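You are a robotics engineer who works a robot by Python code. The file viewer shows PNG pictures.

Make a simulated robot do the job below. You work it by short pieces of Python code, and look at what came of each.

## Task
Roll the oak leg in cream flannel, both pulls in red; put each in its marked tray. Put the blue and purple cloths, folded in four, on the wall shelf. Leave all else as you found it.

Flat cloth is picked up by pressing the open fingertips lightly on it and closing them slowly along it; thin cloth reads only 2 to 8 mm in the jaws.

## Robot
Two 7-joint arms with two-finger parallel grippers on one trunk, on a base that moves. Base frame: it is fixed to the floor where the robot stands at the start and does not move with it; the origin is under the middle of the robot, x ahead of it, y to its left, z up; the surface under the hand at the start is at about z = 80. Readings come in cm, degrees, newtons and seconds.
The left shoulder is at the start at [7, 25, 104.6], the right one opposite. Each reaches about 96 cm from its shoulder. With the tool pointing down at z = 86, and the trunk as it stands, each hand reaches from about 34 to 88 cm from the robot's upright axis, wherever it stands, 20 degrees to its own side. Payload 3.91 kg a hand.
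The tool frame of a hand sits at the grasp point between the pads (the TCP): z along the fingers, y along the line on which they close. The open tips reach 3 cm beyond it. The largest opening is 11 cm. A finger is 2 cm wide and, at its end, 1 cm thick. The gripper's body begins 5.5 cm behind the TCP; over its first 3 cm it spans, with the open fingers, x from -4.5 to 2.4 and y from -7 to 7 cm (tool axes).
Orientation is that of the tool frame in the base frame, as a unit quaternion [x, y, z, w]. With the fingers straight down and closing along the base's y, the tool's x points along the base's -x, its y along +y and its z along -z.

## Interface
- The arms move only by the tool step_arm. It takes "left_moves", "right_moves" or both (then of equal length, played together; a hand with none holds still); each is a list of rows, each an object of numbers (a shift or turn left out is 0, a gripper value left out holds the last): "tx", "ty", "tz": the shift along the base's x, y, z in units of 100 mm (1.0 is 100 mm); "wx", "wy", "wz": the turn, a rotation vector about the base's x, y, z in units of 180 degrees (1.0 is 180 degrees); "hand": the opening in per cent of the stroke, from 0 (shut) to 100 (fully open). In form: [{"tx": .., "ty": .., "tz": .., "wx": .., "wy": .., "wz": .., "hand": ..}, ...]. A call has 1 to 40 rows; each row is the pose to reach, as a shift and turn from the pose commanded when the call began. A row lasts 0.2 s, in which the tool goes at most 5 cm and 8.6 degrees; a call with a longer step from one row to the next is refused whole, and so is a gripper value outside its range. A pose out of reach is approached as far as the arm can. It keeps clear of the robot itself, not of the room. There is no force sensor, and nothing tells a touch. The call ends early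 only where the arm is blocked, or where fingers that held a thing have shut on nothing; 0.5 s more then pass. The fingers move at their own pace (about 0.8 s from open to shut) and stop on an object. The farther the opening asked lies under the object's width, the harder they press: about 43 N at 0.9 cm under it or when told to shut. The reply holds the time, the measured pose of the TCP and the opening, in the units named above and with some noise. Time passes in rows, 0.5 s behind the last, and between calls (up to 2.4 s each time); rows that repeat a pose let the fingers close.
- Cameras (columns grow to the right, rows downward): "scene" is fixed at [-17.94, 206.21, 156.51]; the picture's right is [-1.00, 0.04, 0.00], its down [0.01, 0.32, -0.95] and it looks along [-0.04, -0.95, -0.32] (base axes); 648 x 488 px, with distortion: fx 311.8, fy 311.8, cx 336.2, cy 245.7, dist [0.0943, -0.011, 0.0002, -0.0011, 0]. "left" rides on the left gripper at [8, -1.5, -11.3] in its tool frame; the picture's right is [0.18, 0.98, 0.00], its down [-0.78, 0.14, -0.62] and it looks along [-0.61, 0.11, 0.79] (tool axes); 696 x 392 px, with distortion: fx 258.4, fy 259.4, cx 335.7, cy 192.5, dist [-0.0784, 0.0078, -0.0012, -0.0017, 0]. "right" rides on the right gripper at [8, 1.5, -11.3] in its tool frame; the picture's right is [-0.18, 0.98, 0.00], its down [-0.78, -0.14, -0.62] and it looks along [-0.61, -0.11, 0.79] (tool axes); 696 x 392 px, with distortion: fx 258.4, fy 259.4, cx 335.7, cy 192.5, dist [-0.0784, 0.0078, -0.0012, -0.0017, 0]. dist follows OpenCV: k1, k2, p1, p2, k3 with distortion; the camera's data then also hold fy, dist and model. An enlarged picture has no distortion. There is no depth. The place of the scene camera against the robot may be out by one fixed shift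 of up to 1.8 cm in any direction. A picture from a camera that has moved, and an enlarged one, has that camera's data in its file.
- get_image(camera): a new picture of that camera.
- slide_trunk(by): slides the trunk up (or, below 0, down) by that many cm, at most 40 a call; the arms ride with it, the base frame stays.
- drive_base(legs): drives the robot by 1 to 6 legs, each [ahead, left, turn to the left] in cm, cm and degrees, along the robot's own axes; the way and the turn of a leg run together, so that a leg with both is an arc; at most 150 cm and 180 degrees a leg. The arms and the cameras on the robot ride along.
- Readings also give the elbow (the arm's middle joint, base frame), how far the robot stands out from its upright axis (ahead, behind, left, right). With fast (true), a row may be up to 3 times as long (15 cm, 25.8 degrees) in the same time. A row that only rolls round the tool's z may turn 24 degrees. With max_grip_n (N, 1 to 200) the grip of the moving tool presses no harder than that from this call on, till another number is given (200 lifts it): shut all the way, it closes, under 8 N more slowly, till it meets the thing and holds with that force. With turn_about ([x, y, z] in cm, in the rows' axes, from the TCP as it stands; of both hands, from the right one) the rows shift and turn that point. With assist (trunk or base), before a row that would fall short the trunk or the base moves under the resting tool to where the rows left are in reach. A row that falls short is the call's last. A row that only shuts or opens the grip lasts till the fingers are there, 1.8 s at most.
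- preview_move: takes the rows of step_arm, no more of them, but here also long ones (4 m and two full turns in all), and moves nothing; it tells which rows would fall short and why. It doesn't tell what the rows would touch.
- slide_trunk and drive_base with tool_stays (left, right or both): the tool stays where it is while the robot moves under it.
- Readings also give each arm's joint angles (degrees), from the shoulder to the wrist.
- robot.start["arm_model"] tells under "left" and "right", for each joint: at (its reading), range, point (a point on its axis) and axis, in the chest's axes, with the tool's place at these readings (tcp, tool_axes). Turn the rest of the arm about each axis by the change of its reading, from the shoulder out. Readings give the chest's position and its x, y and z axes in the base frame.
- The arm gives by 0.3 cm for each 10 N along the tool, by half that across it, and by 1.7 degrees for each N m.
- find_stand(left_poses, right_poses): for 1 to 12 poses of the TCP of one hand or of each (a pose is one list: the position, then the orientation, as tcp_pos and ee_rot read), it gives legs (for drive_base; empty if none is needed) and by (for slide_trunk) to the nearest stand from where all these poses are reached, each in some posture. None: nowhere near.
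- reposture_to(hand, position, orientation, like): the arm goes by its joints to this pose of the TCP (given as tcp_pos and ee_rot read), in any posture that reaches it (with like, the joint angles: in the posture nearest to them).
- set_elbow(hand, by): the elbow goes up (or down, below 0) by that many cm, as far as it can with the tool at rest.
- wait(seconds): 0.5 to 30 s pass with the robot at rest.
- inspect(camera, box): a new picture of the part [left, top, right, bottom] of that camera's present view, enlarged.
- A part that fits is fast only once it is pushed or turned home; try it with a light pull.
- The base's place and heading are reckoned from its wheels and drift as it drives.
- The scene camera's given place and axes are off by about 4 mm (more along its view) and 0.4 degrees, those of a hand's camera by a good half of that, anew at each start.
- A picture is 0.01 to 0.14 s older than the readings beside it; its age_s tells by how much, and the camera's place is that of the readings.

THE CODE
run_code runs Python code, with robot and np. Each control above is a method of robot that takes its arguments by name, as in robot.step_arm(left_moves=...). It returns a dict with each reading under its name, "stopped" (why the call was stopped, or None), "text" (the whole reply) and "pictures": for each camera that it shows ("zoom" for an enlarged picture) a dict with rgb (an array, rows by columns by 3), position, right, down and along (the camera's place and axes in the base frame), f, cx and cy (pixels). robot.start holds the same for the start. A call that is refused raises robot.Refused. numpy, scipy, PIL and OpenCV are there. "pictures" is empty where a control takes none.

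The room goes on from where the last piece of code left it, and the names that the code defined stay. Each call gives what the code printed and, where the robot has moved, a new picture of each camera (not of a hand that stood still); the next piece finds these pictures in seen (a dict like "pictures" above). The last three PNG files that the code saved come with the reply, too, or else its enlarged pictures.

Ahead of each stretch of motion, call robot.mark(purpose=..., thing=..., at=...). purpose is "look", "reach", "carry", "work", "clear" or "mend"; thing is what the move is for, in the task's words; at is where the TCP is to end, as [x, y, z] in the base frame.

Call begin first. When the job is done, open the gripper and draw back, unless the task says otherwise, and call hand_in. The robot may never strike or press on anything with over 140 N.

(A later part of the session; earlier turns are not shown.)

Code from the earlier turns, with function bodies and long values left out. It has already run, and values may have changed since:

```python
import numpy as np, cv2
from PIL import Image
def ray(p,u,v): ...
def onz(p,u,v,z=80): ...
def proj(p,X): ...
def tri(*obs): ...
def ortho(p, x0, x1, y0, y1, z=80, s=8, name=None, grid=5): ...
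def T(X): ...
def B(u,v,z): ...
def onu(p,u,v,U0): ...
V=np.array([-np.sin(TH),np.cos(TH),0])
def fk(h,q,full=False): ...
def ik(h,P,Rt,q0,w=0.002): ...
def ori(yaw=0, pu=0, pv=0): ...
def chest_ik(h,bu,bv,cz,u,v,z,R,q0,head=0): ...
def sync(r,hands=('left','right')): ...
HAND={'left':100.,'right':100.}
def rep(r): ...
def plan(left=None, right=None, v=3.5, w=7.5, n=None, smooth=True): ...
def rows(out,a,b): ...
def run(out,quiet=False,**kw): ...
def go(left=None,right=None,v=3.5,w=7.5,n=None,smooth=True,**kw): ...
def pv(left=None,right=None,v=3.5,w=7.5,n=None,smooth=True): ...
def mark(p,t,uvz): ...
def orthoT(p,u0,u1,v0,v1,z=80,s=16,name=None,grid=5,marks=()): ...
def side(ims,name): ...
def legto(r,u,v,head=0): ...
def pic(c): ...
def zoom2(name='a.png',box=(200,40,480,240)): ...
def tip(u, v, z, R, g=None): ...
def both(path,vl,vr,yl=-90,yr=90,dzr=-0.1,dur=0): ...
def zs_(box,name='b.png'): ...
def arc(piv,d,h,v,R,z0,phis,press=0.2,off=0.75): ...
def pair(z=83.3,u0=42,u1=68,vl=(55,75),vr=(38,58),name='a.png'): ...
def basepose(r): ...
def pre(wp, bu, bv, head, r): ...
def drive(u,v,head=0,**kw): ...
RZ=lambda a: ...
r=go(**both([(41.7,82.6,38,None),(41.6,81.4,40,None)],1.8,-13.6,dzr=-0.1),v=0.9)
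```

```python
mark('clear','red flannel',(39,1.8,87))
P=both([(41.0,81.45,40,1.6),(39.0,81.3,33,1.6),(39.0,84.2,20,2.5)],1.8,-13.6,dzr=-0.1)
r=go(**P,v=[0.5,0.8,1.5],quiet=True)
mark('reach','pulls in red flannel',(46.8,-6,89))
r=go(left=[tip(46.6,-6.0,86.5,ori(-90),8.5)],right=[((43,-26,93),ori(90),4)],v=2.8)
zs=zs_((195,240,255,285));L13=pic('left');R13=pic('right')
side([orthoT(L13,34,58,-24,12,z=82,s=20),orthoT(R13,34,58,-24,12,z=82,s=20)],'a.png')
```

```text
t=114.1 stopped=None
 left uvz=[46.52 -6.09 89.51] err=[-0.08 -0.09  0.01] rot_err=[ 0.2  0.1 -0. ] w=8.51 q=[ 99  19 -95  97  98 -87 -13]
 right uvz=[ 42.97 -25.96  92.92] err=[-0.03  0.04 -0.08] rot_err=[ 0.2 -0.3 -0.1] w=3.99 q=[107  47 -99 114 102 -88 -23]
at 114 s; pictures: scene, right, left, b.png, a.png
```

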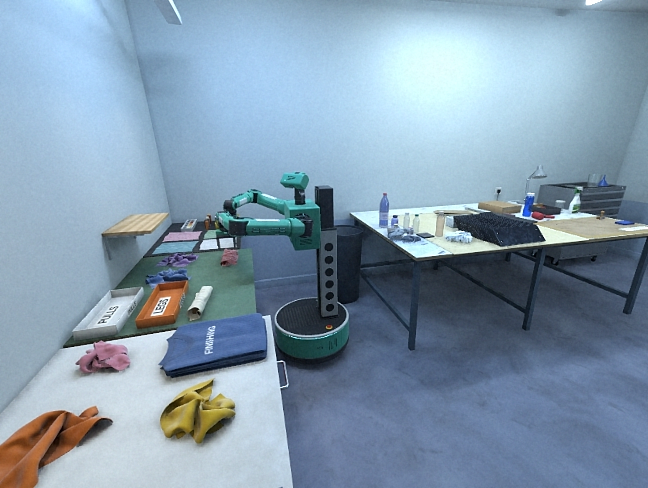

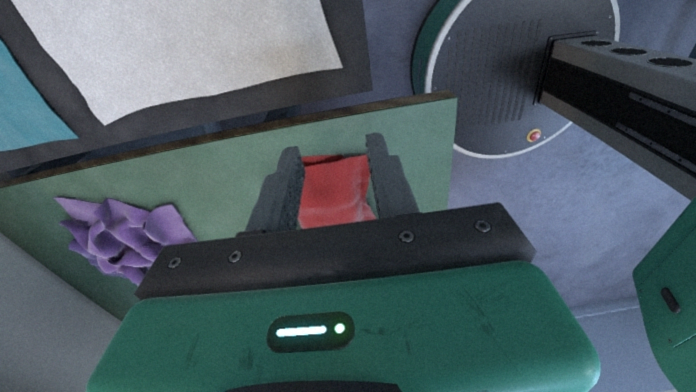

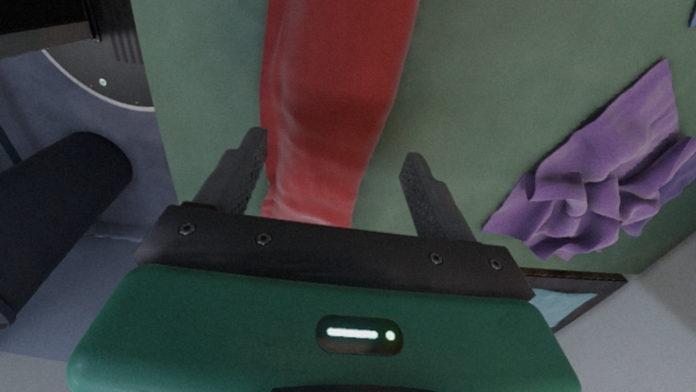

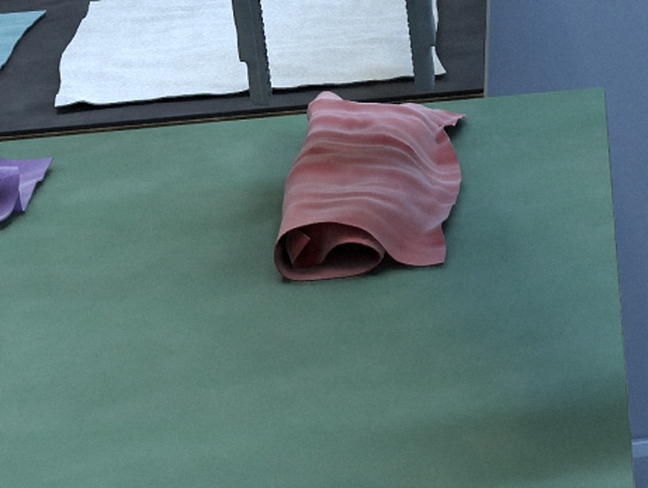

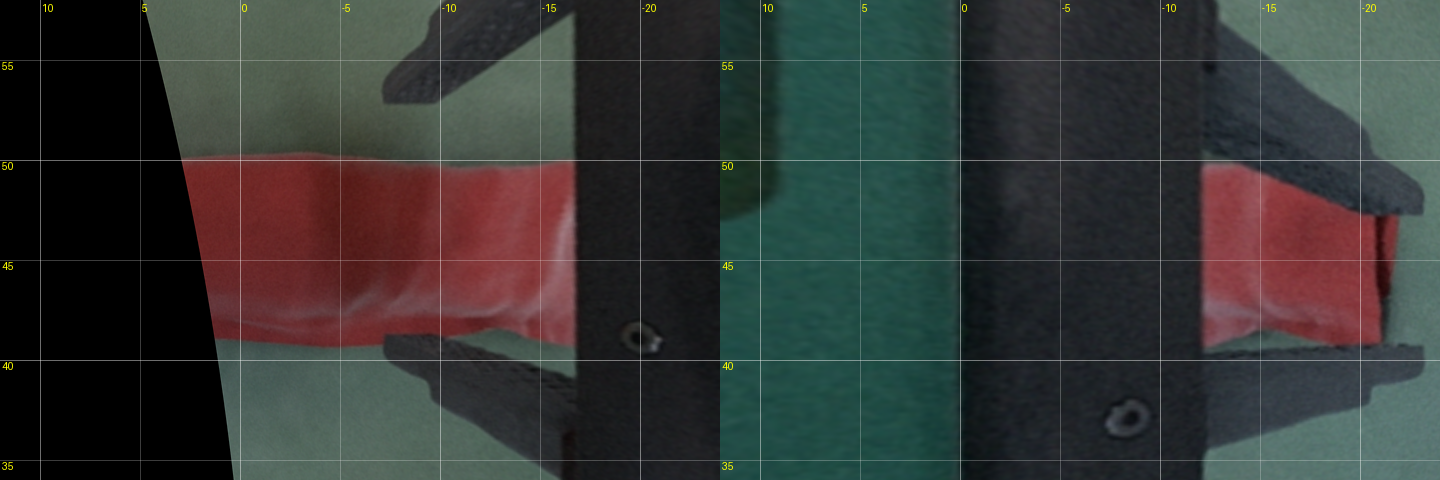

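```python
mark('reach','pulls in red flannel',(46.7,-6,83.3))
r=go(left=[tip(46.7,-6.0,80.35,ori(-90),8.5)],v=1.6)
r=go(left=[(None,None,3.5),(None,None,0),(None,None,0)],n=[6,1,2],smooth=False,max_grip_n=22)
zl=robot.inspect(camera='left',box=[150,0,530,214]);zs=zs_((195,240,255,285))
```

```text
t=115.4 stopped=None
 left uvz=[46.65 -6.09 83.37] err=[-0.05 -0.09  0.02] rot_err=[ 0.2  0.1 -0. ] w=8.51 q=[ 95  18 -99  97  94 -82 -13]
 right uvz=[ 42.98 -26.01  92.93] err=[-0.02 -0.01 -0.07] rot_err=[ 0.2 -0.3 -0. ] w=3.99 q=[ 108   47 -100  114  102  -88  -23]
t=123.7 stopped=None
 left uvz=[46.66 -6.06 83.42] err=[-0.04 -0.06  0.07] rot_err=[0.2 0.7 0.1] w=4.52 q=[ 94  18 -98  96  94 -83 -13]
 right uvz=[ 42.97 -26.    92.92] err=[-0.03 -0.   -0.08] rot_err=[ 0.2 -0.3 -0. ] w=3.99 q=[ 108   47 -100  114  102  -88  -23]
at 125 s; pictures: scene, left, b.png
```

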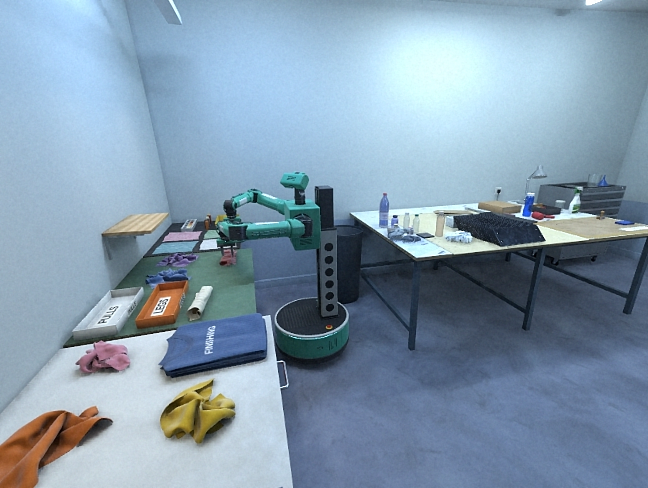

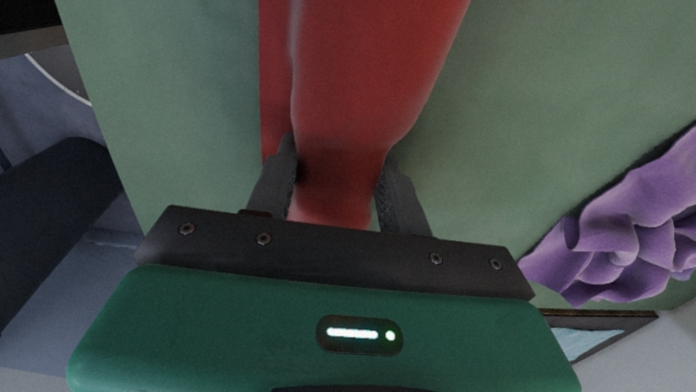

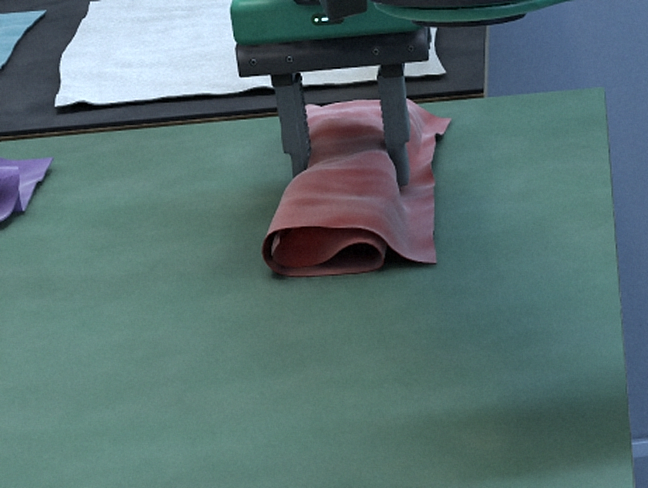

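```python
qL=r['left_joint angles']
for bu,bv,hd in((0,33,-22),(0,36,-22),(0,36,-28)):
  print(bu,bv,hd)
  for wp in(tip(94,55.8,84.8,ori(-90,10)),tip(88.7,55.8,80.8,ori(-90,3)),tip(55.7,56.2,80.4,ori(-90)),tip(70.7,54,80.8,ori(-90))):
    q,e,el=chest_ik('left',bu,bv,104.5,*wp[0],wp[1],qL,hd);print('  ',np.round(q),round(e,2))
mark('carry','pulls in red flannel',(88.7,55.8,83.8))
r=go(left=[tip(46.7,-5,85,ori(-90)),tip(50,4,91,ori(-90))],v=[1.8,3])
zs=zs_((185,225,265,285))
```

```text
0 33 -22
   [ 94.  40. -98.  34.  94. -80. -74.] 0.0
   [ 92.  46. -99.  47.  95. -83. -67.] 0.0
   [  95.   83. -100.  123.   88.  -86.  -28.] 0.0
   [  96.   67. -101.   94.   92.  -85.  -41.] 0.0
0 36 -22
   [ 94.  38. -98.  34.  93. -80. -71.] 0.0
   [ 92.  44. -99.  48.  95. -83. -65.] 0.0
   [  96.   79. -100.  123.   89.  -86.  -24.] 0.0
   [  96.   64. -101.   94.   92.  -84.  -38.] 0.0
0 36 -28
   [ 95.  50. -99.  45.  92. -80. -67.] 0.0
   [  93.   55. -100.   55.   94.  -83.  -62.] 0.0
   [ 95.  89. -99. 127.  88. -87. -25.] 0.0
   [  96.   74. -101.   99.   91.  -85.  -37.] 0.0
STOPPED time_s: 126.7
left_tcp_pos: [46.67, 6.78, 89.55]
left_ee_rot: [0.623, 0.782, 0.0, 0.001]
left_grip_width: 2.05
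left_joint angles: [99.6, 21.5, -95.6, 97.8, 98.3, -86.6, -14.7]
left_elbow: [27.3, 38.51, 110.6]
right_tcp_pos: [47.69, -15.65, 92.95]
right_ee_rot: [0.783, -0.623, 0.0, -0.003]
right_grip_width: 3.99
right_joint angles: [107.9, 46.6, -99.9, 114.2, 102.1, -87.6, -23.3]
right_elbow: [38.61, -51.8, 113.13]
left joints allow a turn about the tool's z of: [150.0, -190.0]
trunk travel left (down, up): [-48.0, 46.0]
robot x, y, heading: [-7.48, -8.6, 13.4]
stands out: [62.0, 29.0, 44.0, 60.0]
chest position: [-6.83, -8.39, 104.48]
chest axes: [[0.9732, 0.23, -0.0039], [-0.23, 0.9732, 0.0004], [0.0039, 0.0005, 1.0]]
stopped in row 5 (left hand): the held thing left the tool; the commanded pose is now the measured one
t=126.7 stopped=stopped in row 5 (left hand): the held thing left the tool; the commanded pose is now the measured one
 left uvz=[47.   -3.89 89.55] err=[-3.   -7.89 -4.45] rot_err=[-0.1 -0.1 -0.1] w=2.05 q=[100  22 -96  98  98 -87 -15]
 right uvz=[ 42.95 -25.98  92.95] err=[-0.05  0.02 -0.05] rot_err=[ 0.2 -0.3 -0. ] w=3.99 q=[ 108   47 -100  114  102  -88  -23]
Traceback (most recent call last):
  File "code49", line 8, in <module>
    r=go(left=[tip(46.7,-5,85,ori(-90)),tip(50,4,91,ori(-90))],v=[1.8,3])
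  File "code7", line 61, in go
    def go(left=None,right=None,v=3.5,w=7.5,n=None,smooth=True,**kw): return run(plan(left,right,v,w,n,smooth),**kw)
                                                                             ~~~^^^^^^^^^^^^^^^^^^^^^^^^^^^^^^^^^^^^
  File "code7", line 57, in run
    print('STOPPED',r['text']);rep(r);sync(r,out.keys());raise RuntimeError('stopped')
                                                         ^^^^^^^^^^^^^^^^^^^^^^^^^^^^^
RuntimeError: stopped
at 127 s; pictures: scene, left
```

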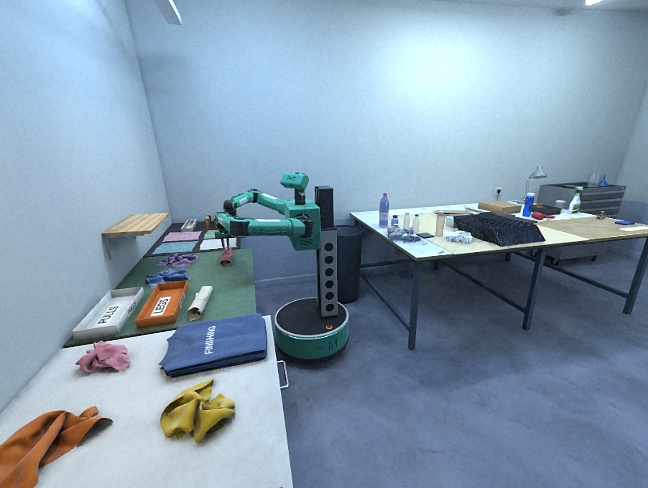

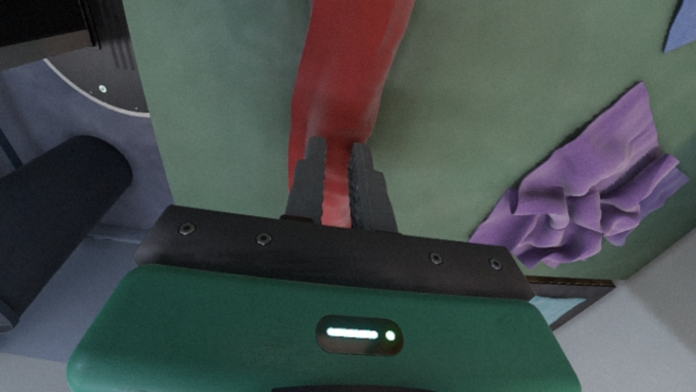

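```python
zs=zs_((200,235,254,275));L14=pic('left');R14=pic('right')
zr=robot.inspect(camera='right',box=[250,120,430,222])['pictures']['zoom'];Image.fromarray(zr['rgb']).save('c.png')
side([orthoT(L14,34,58,-24,12,z=82,s=20),orthoT(R14,34,58,-24,12,z=82,s=20)],'a.png')
print(HAND)
```

```text
{'left': 0.0, 'right': 36.36363636363637}
at 127 s; pictures: b.png, c.png, a.png
```

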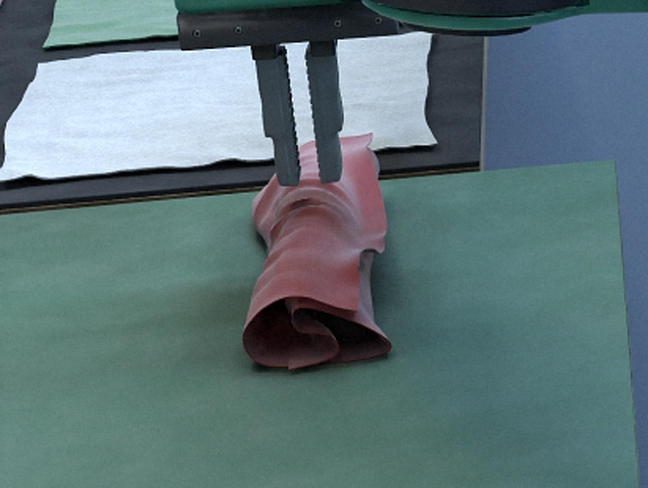

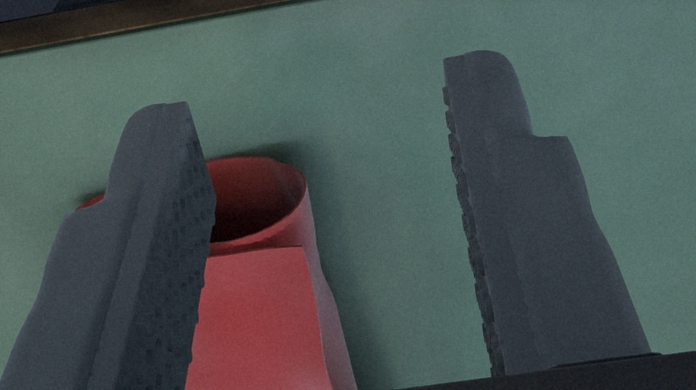

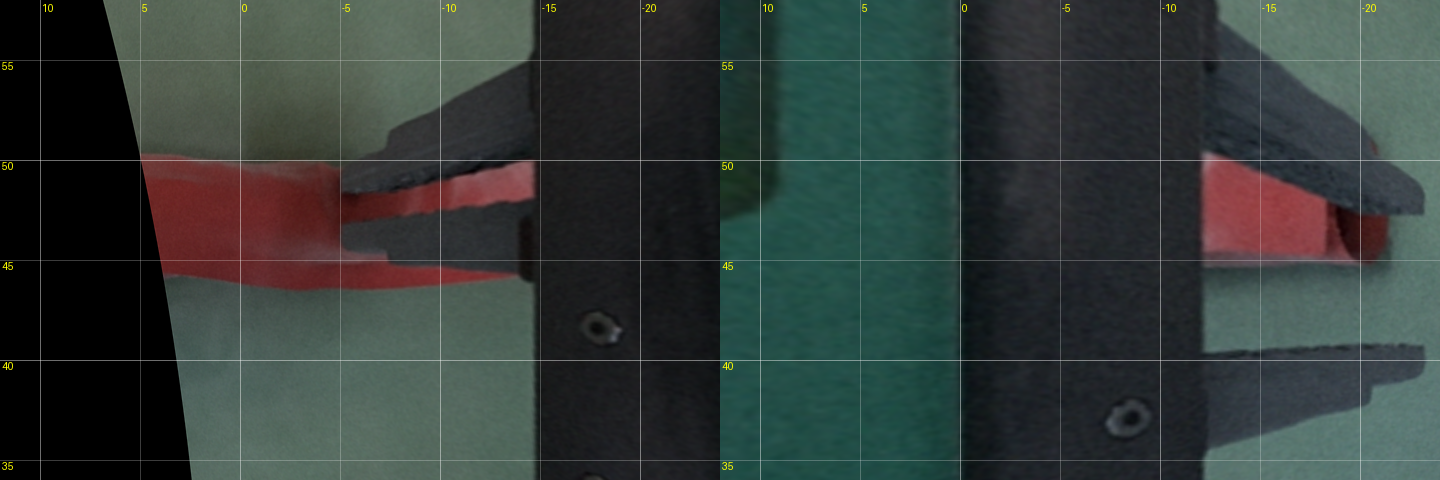

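```python
r=robot.wait(seconds=1.0);rep(r)
zs=zs_((200,235,254,275));L14=pic('left');R14=pic('right')
zr=robot.inspect(camera='right',box=[250,120,430,222])['pictures']['zoom'];zl=robot.inspect(camera='left',box=[200,0,480,200])['pictures']['zoom']
side([Image.fromarray(zl['rgb']),Image.fromarray(zr['rgb'])],'c.png')
```

```text
t=128.3 stopped=None
 left uvz=[47.04 -3.94 89.58] err=[ 0.04 -0.05  0.03] rot_err=[ 0.2  0.3 -0. ] w=0.00 q=[100  21 -96  98  98 -87 -15]
 right uvz=[ 42.97 -25.99  92.92] err=[-0.03  0.01 -0.08] rot_err=[ 0.2 -0.3 -0. ] w=3.99 q=[ 108   47 -100  114  102  -88  -23]
at 128 s; pictures: scene, left, b.png, c.png
```

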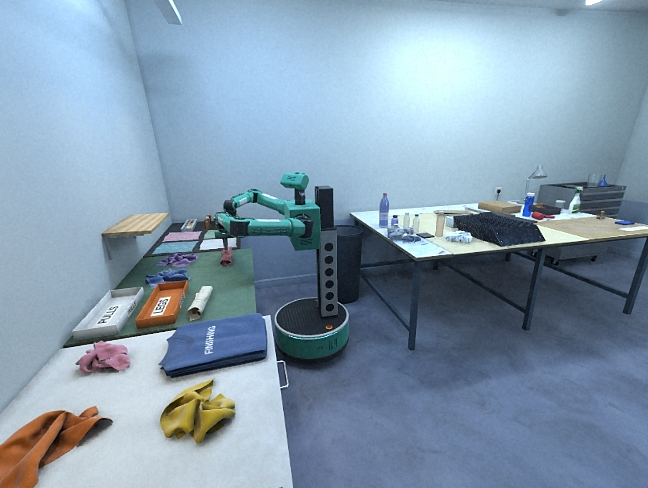

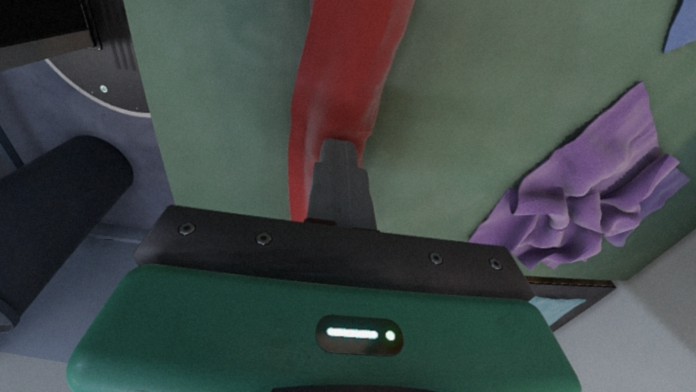

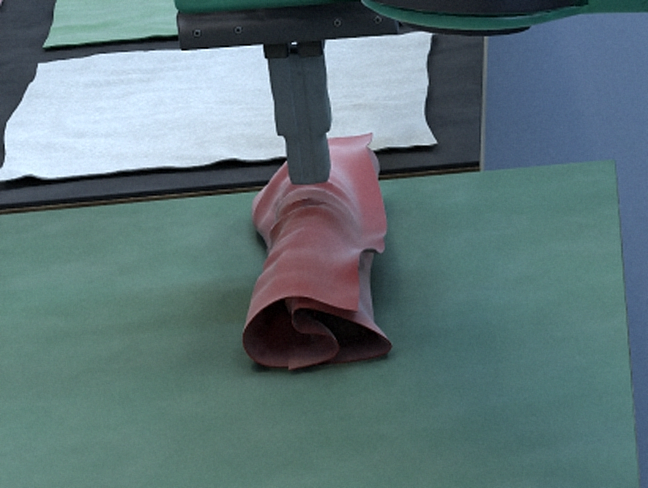

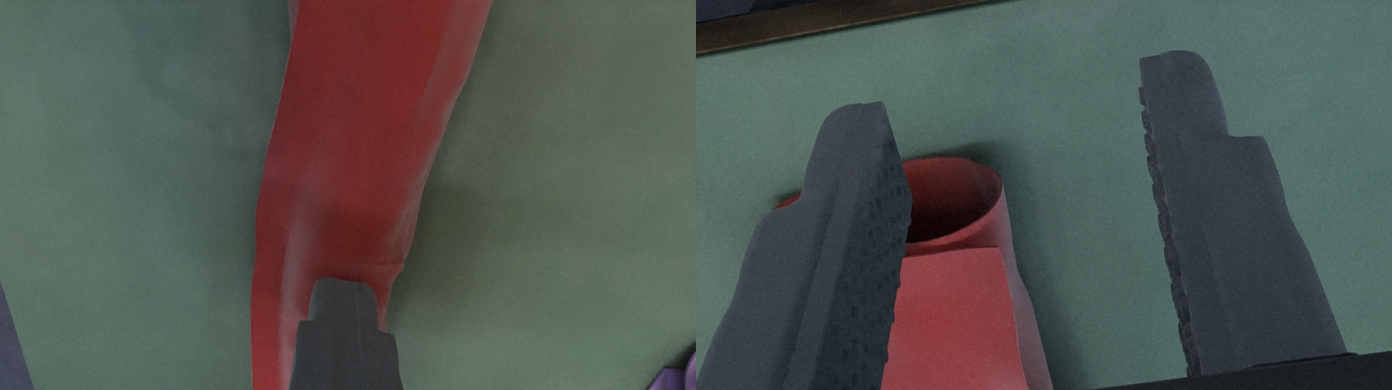

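```python
SO=B(-0.5,0.8,0)   # scene -> hand frame offset here
def sh(p):
    q=dict(p);q['position']=p['position']+SO;return q
X,e=tri((sh(zs),372,134),(zr,302,246));print('tail corner right',T(X),e)
def onv(p,u,v,V0):
    o,d=ray(p,u,v);return o+d*(V0-o@V)/(d@V)
for n,q in dict(tailL=(358,312),top=(290,298),front=(243,340),rear=(391,348),innercorner=(290,370),bot=(270,365)).items(): print(n,T(onv(sh(zs),*q,8.0)))
for n,q in dict(hump=(305,200),tailmid=(385,248),tailmid2=(360,252)).items(): print(n,[T(onv(sh(zs),*q,v)) for v in(-6,-3,0)])
im=zs['rgb'][270:390,220:410].astype(float);im=np.clip((im/255)**0.5*300,0,255).astype(np.uint8)
Image.fromarray(im).resize((950,600),Image.BICUBIC).save('a.png')
orthoT(L14,36,58,-16,10,z=84,s=25,name='b.png')
```

```text
tail corner right [ 44.82 -19.7   84.14] [0.03963141581610357, 0.03963141581610186]
tailL [44.45  8.   83.33]
top [47.71  8.   84.45]
front [50.26  8.   82.37]
rear [43.02  8.   81.15]
innercorner [48.15  8.   80.45]
bot [49.1   8.   80.84]
hump [array([47.68, -6.  , 85.02]), array([47.41, -3.  , 86.03]), array([47.14, -0.  , 87.05])]
tailmid [array([43.78, -6.  , 81.8 ]), array([43.56, -3.  , 82.86]), array([43.34, -0.  , 83.92])]
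tailmid2 [array([45.12, -6.  , 81.7 ]), array([44.88, -3.  , 82.76]), array([44.65, -0.  , 83.82])]
at 128 s; pictures: a.png, b.png
```

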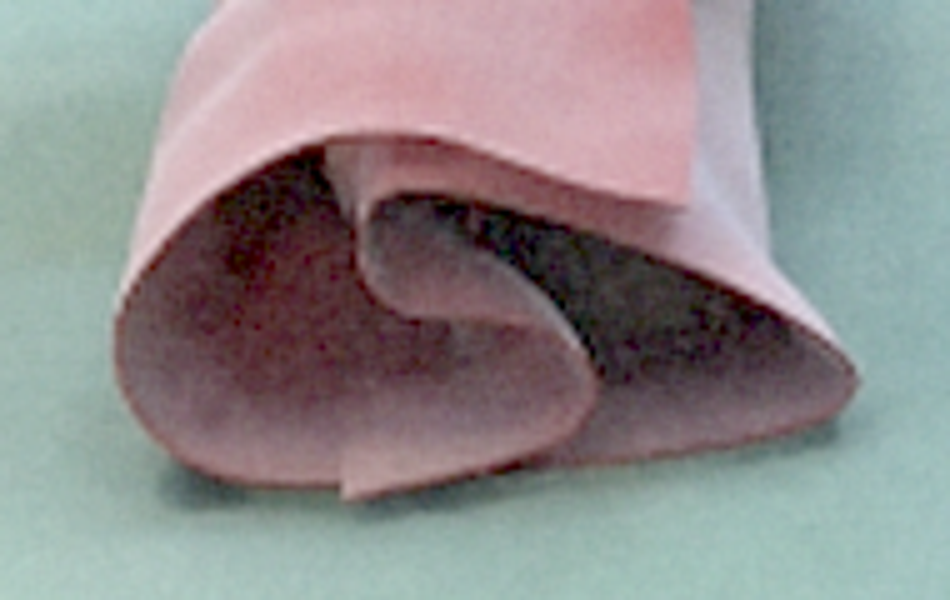

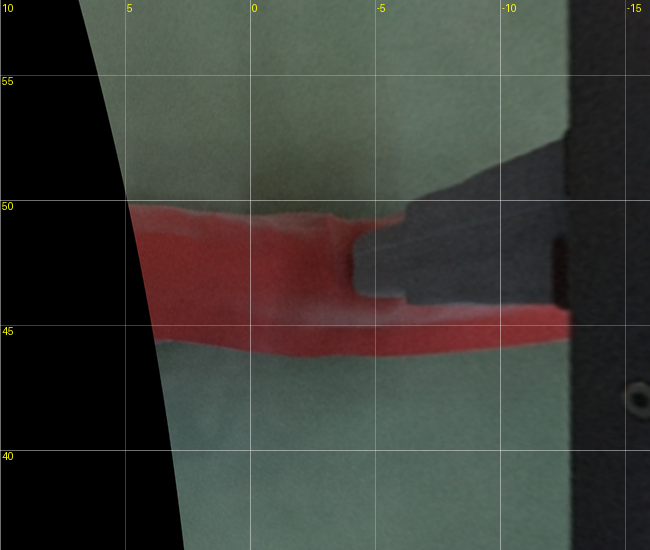

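```python
mark('mend','pulls in red flannel',(47.4,-5.7,83.3))
r=go(left=[tip(47.4,-5.7,86.3,ori(-90),6.4),tip(47.4,-5.7,81.6,ori(-90),6.4)],n=[4,4])
zs=zs_((200,235,254,275));zl=robot.inspect(camera='left',box=[200,0,480,200])['pictures']['zoom'];Image.fromarray(zl['rgb']).save('c.png')
```

```text
t=130.2 stopped=None
 left uvz=[47.44 -5.76 84.55] err=[ 0.04 -0.06 -0.05] rot_err=[ 0.2 -0.  -0.1] w=6.35 q=[ 96  19 -98  96  95 -83 -14]
 right uvz=[ 42.97 -26.01  92.92] err=[-0.03 -0.01 -0.08] rot_err=[ 0.2 -0.3 -0. ] w=3.99 q=[ 108   47 -100  114  102  -88  -23]
at 130 s; pictures: scene, left, b.png, c.png
```

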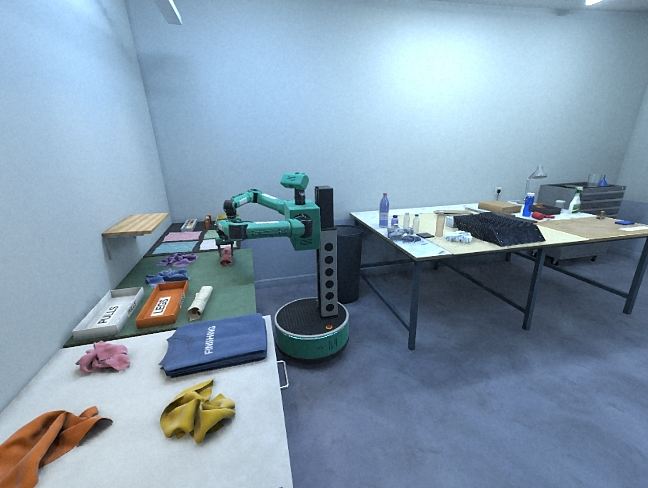

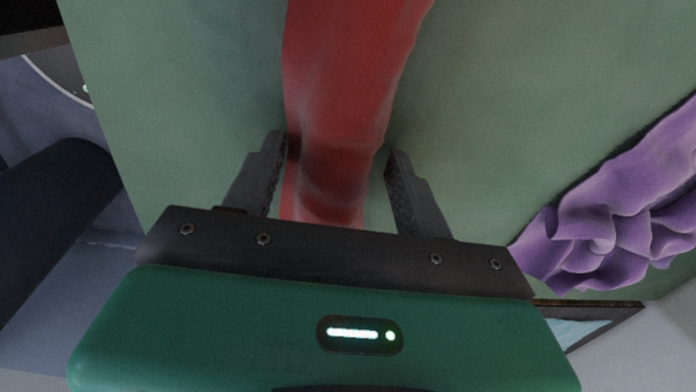

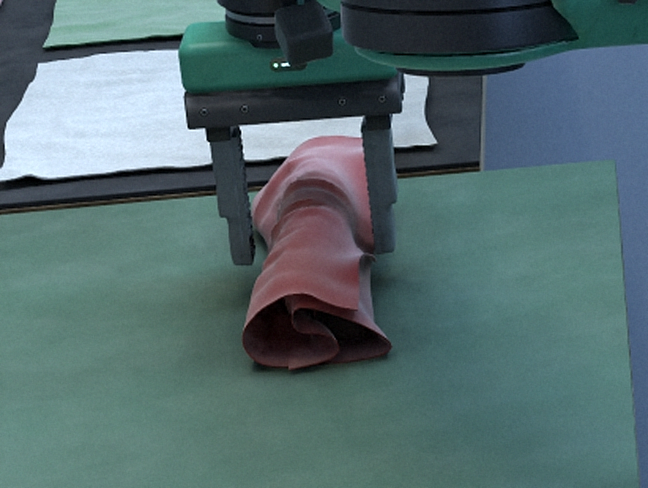

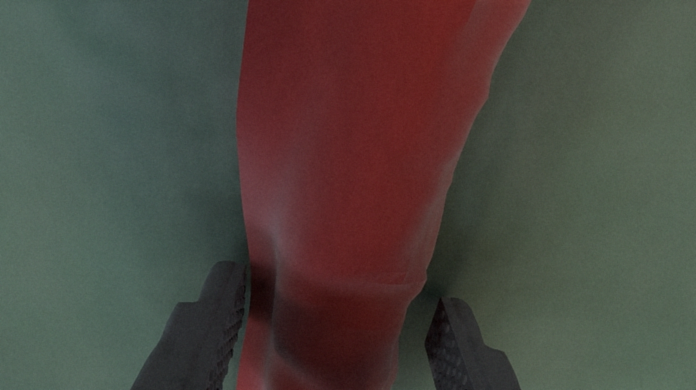

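```python
r=go(left=[tip(47.3,-5.7,80.0,ori(-90),6.4),tip(47.0,-5.7,80.0,ori(-90),2.0)],n=[2,7],smooth=False,max_grip_n=15)
zs=zs_((200,235,254,275));zl=robot.inspect(camera='left',box=[200,0,480,200])['pictures']['zoom'];Image.fromarray(zl['rgb']).save('c.png')
```

```text
t=134.2 stopped=None
 left uvz=[47.03 -5.74 83.03] err=[ 0.03 -0.04  0.03] rot_err=[ 0.   0.2 -0.1] w=2.74 q=[ 94  19 -99  96  93 -82 -13]
 right uvz=[ 42.97 -26.    92.92] err=[-0.03 -0.   -0.08] rot_err=[ 0.2 -0.3 -0. ] w=3.99 q=[ 108   47 -100  114  102  -88  -23]
at 134 s; pictures: scene, left, b.png, c.png
```

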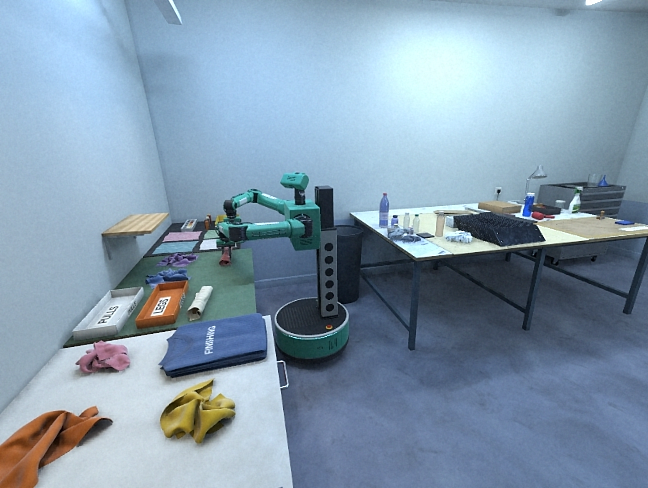

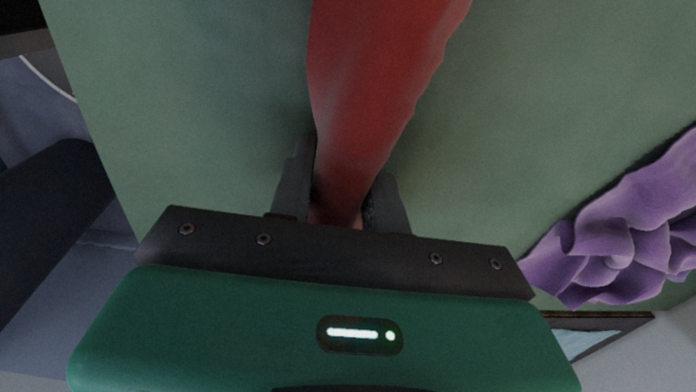

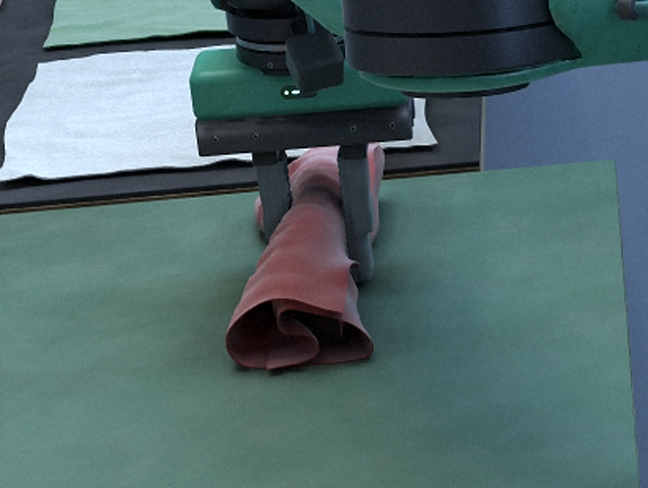

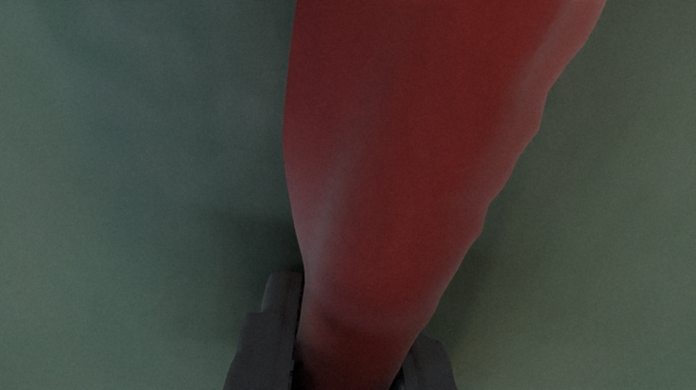

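```python
mark('carry','pulls in red flannel',(88.7,55.8,83.8))
r=go(left=[tip(47.0,-5.7,80.3,ori(-90),0),tip(47.2,-5.2,84,ori(-90)),tip(49,0,89,ori(-90))],n=[2,4,4],max_grip_n=18)
zs=zs_((195,225,261,275))
```

```text
t=136.9 stopped=None
 left uvz=[49.06  0.   92.04] err=[0.06 0.   0.04] rot_err=[-0.1  0.3 -0.1] w=2.70 q=[101  26 -94  96 100 -89 -20]
 right uvz=[ 42.98 -25.98  92.92] err=[-0.02  0.02 -0.08] rot_err=[ 0.2 -0.3 -0.1] w=3.99 q=[ 108   47 -100  114  102  -88  -23]
at 137 s; pictures: scene, left, b.png
```

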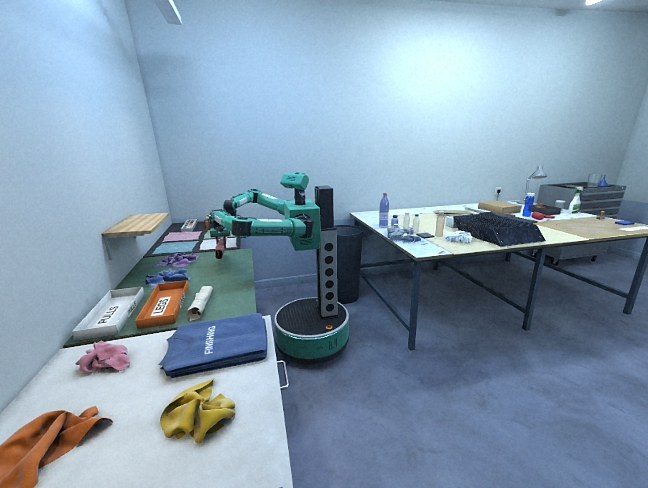

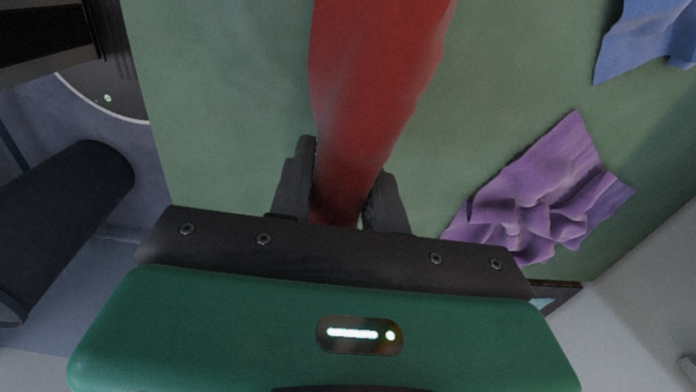

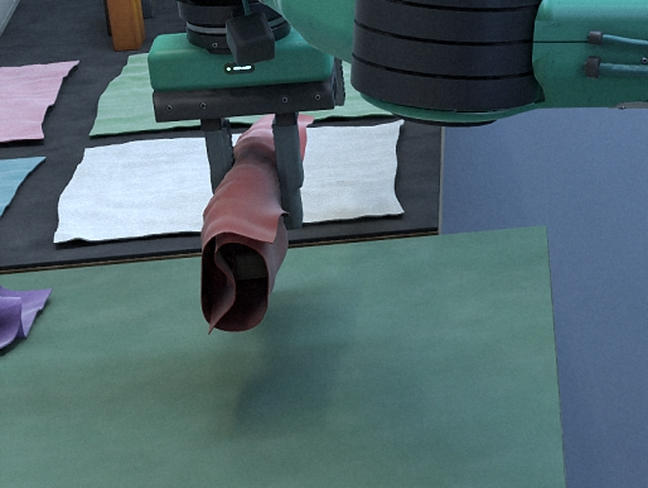

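```python
mark('carry','pulls in red flannel',(91.7,55.8,84.1))
r=drive(0,35,-20)
r=go(left=[tip(72,40,91,ori(-100,8)),tip(91.5,55.8,89.5,ori(-90,22))],v=3.5)
L15=pic('left');zs=zs_((70,260,200,358))
side([orthoT(L15,72,104,30,80,z=84.4,s=16),orthoT(L15,72,104,30,80,z=80.3,s=16)],'a.png')
```

```text
t=151.6 stopped=None
 left uvz=[57.08 21.12 92.  ] err=[0. 0. 0.] rot_err=[0. 0. 0.] w=2.74 q=[101  26 -94  96 100 -89 -20]
 right uvz=[42.53 -1.21 92.93] err=[0. 0. 0.] rot_err=[0. 0. 0.] w=3.99 q=[ 108   47 -100  114  102  -88  -23]
base [ 0.6  34.91  0.  ] -19.7
t=155.2 stopped=None
 left uvz=[90.36 55.81 92.25] err=[-0.01  0.01 -0.03] rot_err=[-0.1  0.1 -0.1] w=2.74 q=[ 98  50 -96  63  83 -74 -56]
 right uvz=[42.51 -1.13 92.99] err=[-0.02  0.08  0.06] rot_err=[0. 0. 0.] w=3.99 q=[ 108   47 -100  114  102  -88  -23]
at 155 s; pictures: scene, right, left, b.png, a.png
```

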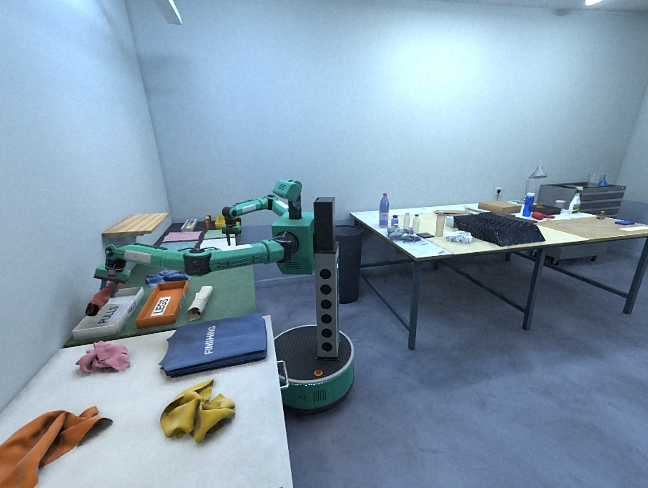

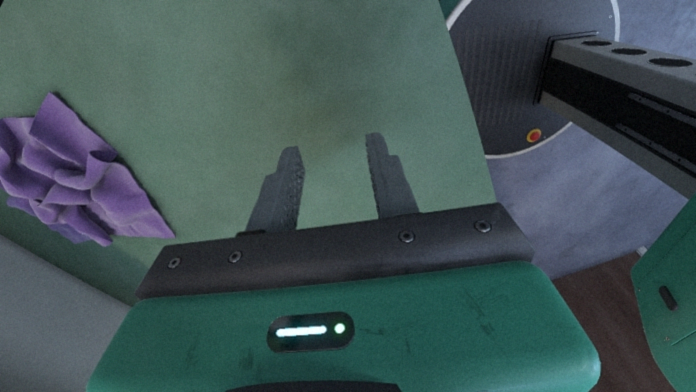

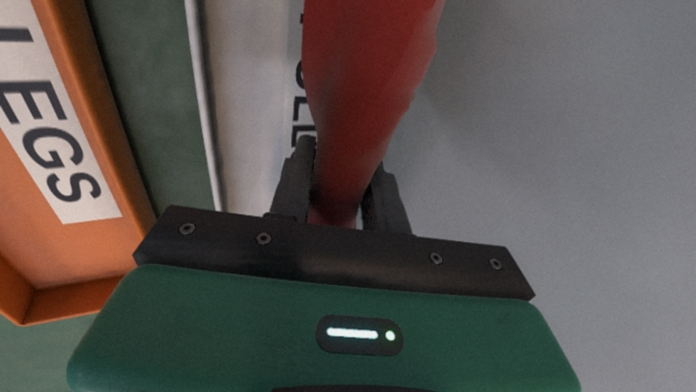

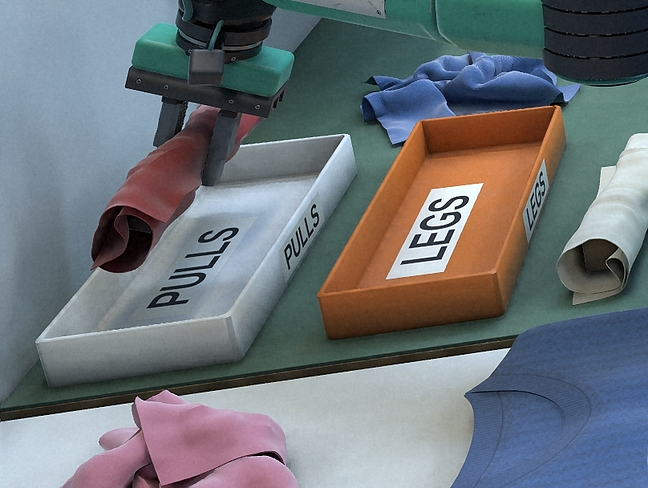

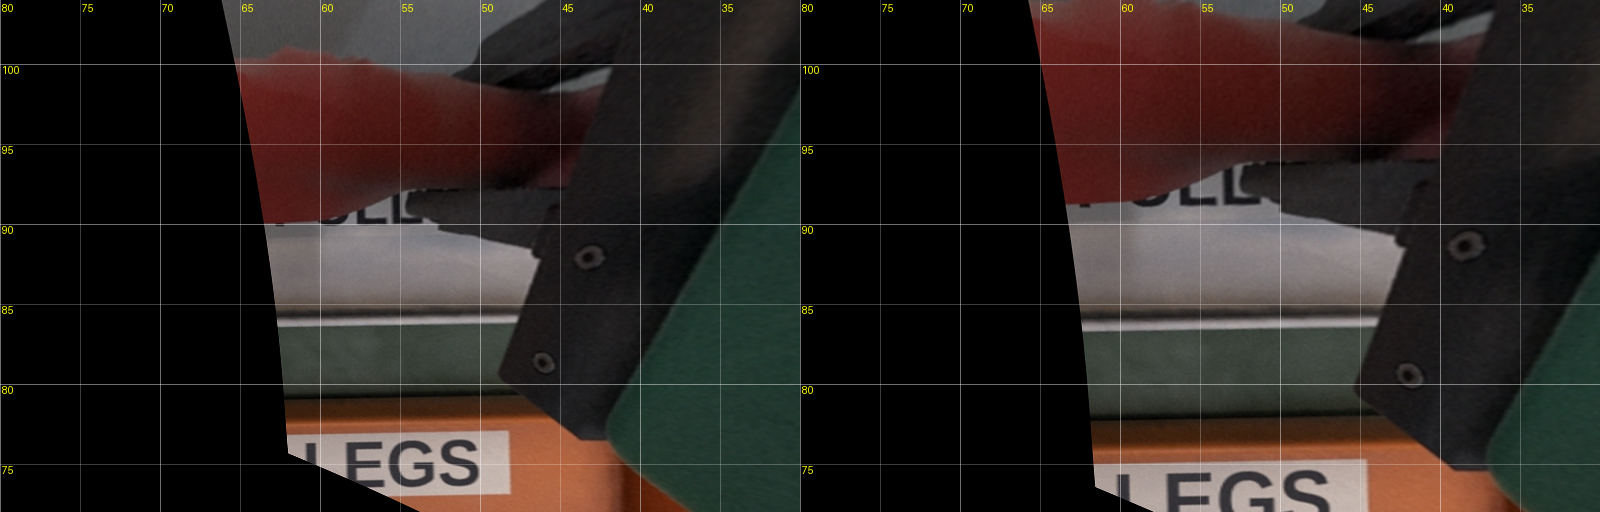

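```python
RT=lambda p:RZ(0.7)*ori(-90,p)
r=go(left=[tip(93.2,55.9,85.5,RT(30)),tip(93.4,55.9,81.95,RT(38))],v=[1.6,1.0])
zs=zs_((70,272,160,340));zl=robot.inspect(camera='left',box=[150,0,530,214])['pictures']['zoom'];Image.fromarray(zl['rgb']).save('c.png')
```

```text
t=157.7 stopped=None
 left uvz=[91.56 55.81 84.33] err=[ 0.01 -0.06  0.02] rot_err=[ 0.  -0.1  0.1] w=2.74 q=[  91   54 -100   73   64  -54  -39]
 right uvz=[42.53 -1.14 92.98] err=[0.01 0.07 0.05] rot_err=[0. 0. 0.] w=3.99 q=[ 108   47 -100  114  102  -88  -23]
at 158 s; pictures: scene, left, b.png, c.png
```

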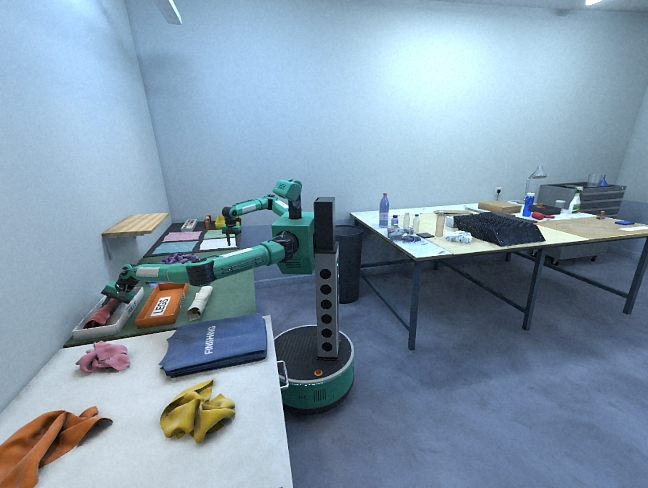

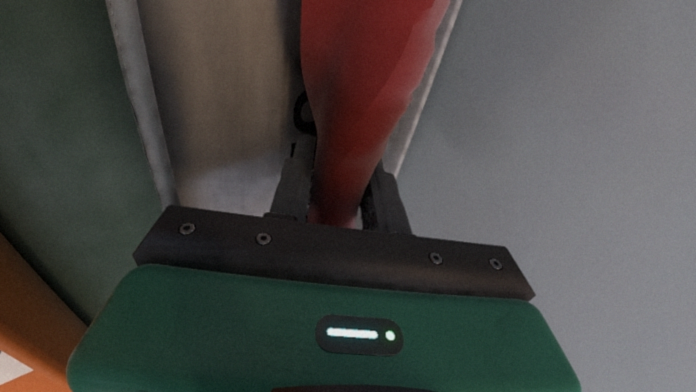

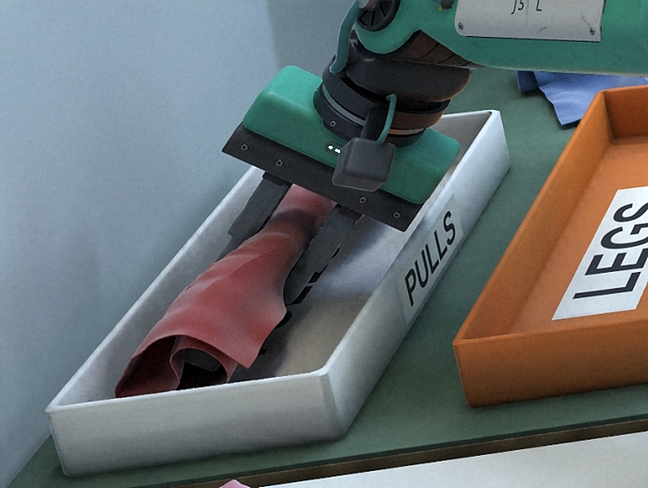

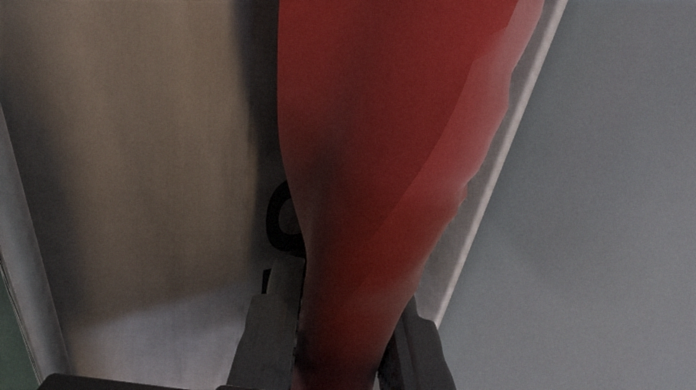

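```python
def nearpad(un,v,zn,p,g,Rf=RT):
    a=np.radians(p);return tip(un+g/2*np.cos(a),v,zn+g/2*np.sin(a),Rf(p),g)
mark('clear','pulls in red flannel',(88,55.9,92))
r=go(left=[nearpad(90.6,55.9,80.95,32,4.6),nearpad(88.6,55.9,80.85,20,6),nearpad(87.2,55.9,81.5,10,7),tip(90.2,55.9,86,RT(8),7.5),tip(86,56,89.5,RT(5),7.5)],n=[4,4,3,4,3])
zs=zs_((70,272,160,340));L16=pic('left');orthoT(L16,76,102,36,76,z=82,s=20,name='c.png')
```

```text
t=161.8 stopped=None
 left uvz=[85.72 55.94 92.57] err=[-0.02 -0.06  0.08] rot_err=[-0.1 -0.3  0.1] w=7.56 q=[100  48 -97  60  92 -89 -58]
 right uvz=[42.53 -1.16 92.98] err=[0.   0.05 0.05] rot_err=[0. 0. 0.] w=3.99 q=[ 108   47 -100  114  102  -88  -23]
at 162 s; pictures: scene, left, b.png, c.png
```

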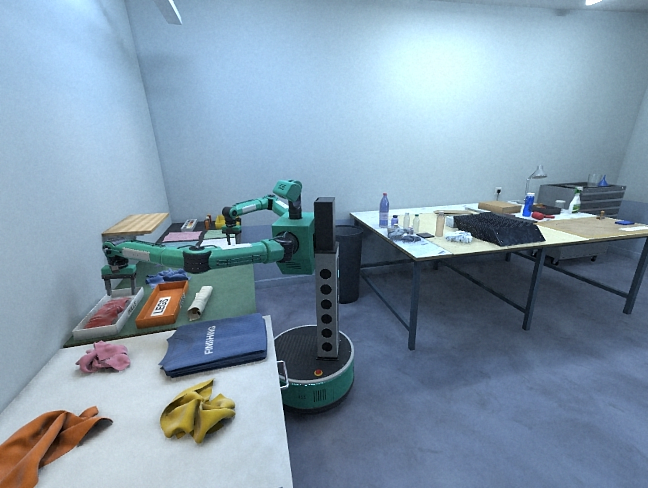

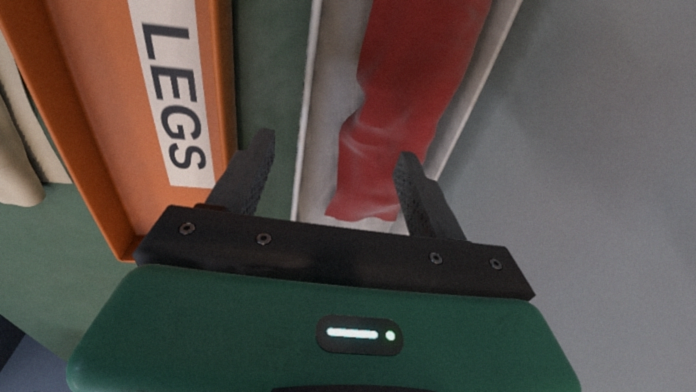

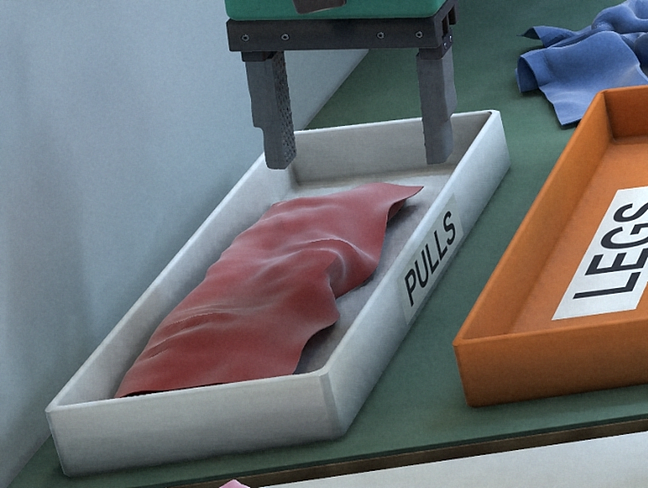

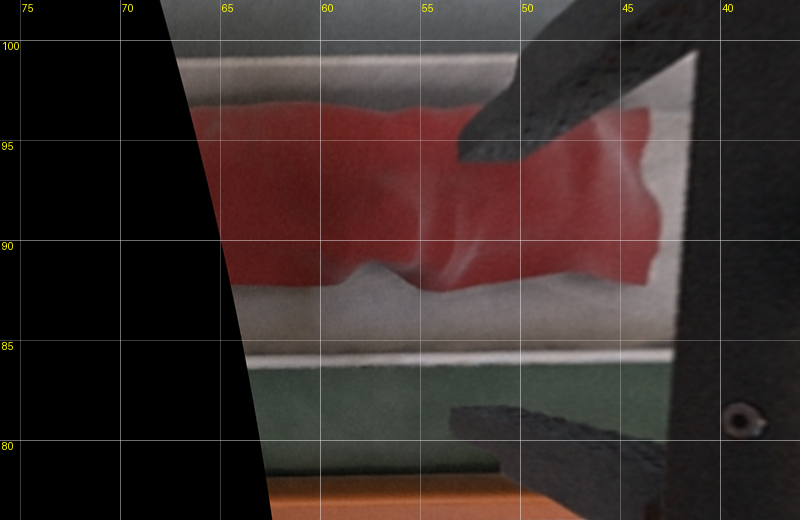

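```python
mark('reach','oak leg in cream flannel',(55.8,56.4,83.3))
r=go(left=[tip(55.8,57,89,ori(-93),8.0)],v=4)
L17=pic('left');zs=zs_((175,280,235,325))
orthoT(L17,44,82,36,72,z=82.5,s=20,name='c.png')
```

```text
t=164.0 stopped=None
 left uvz=[55.77 56.95 92.05] err=[-0.03 -0.05  0.05] rot_err=[ 0.1 -0.2 -0. ] w=7.87 q=[104  78 -94 123  97 -96 -29]
 right uvz=[42.56 -1.15 92.92] err=[ 0.03  0.05 -0.01] rot_err=[0.1 0.1 0.1] w=3.99 q=[ 108   46 -100  114  102  -88  -24]
at 164 s; pictures: scene, left, b.png, c.png
```

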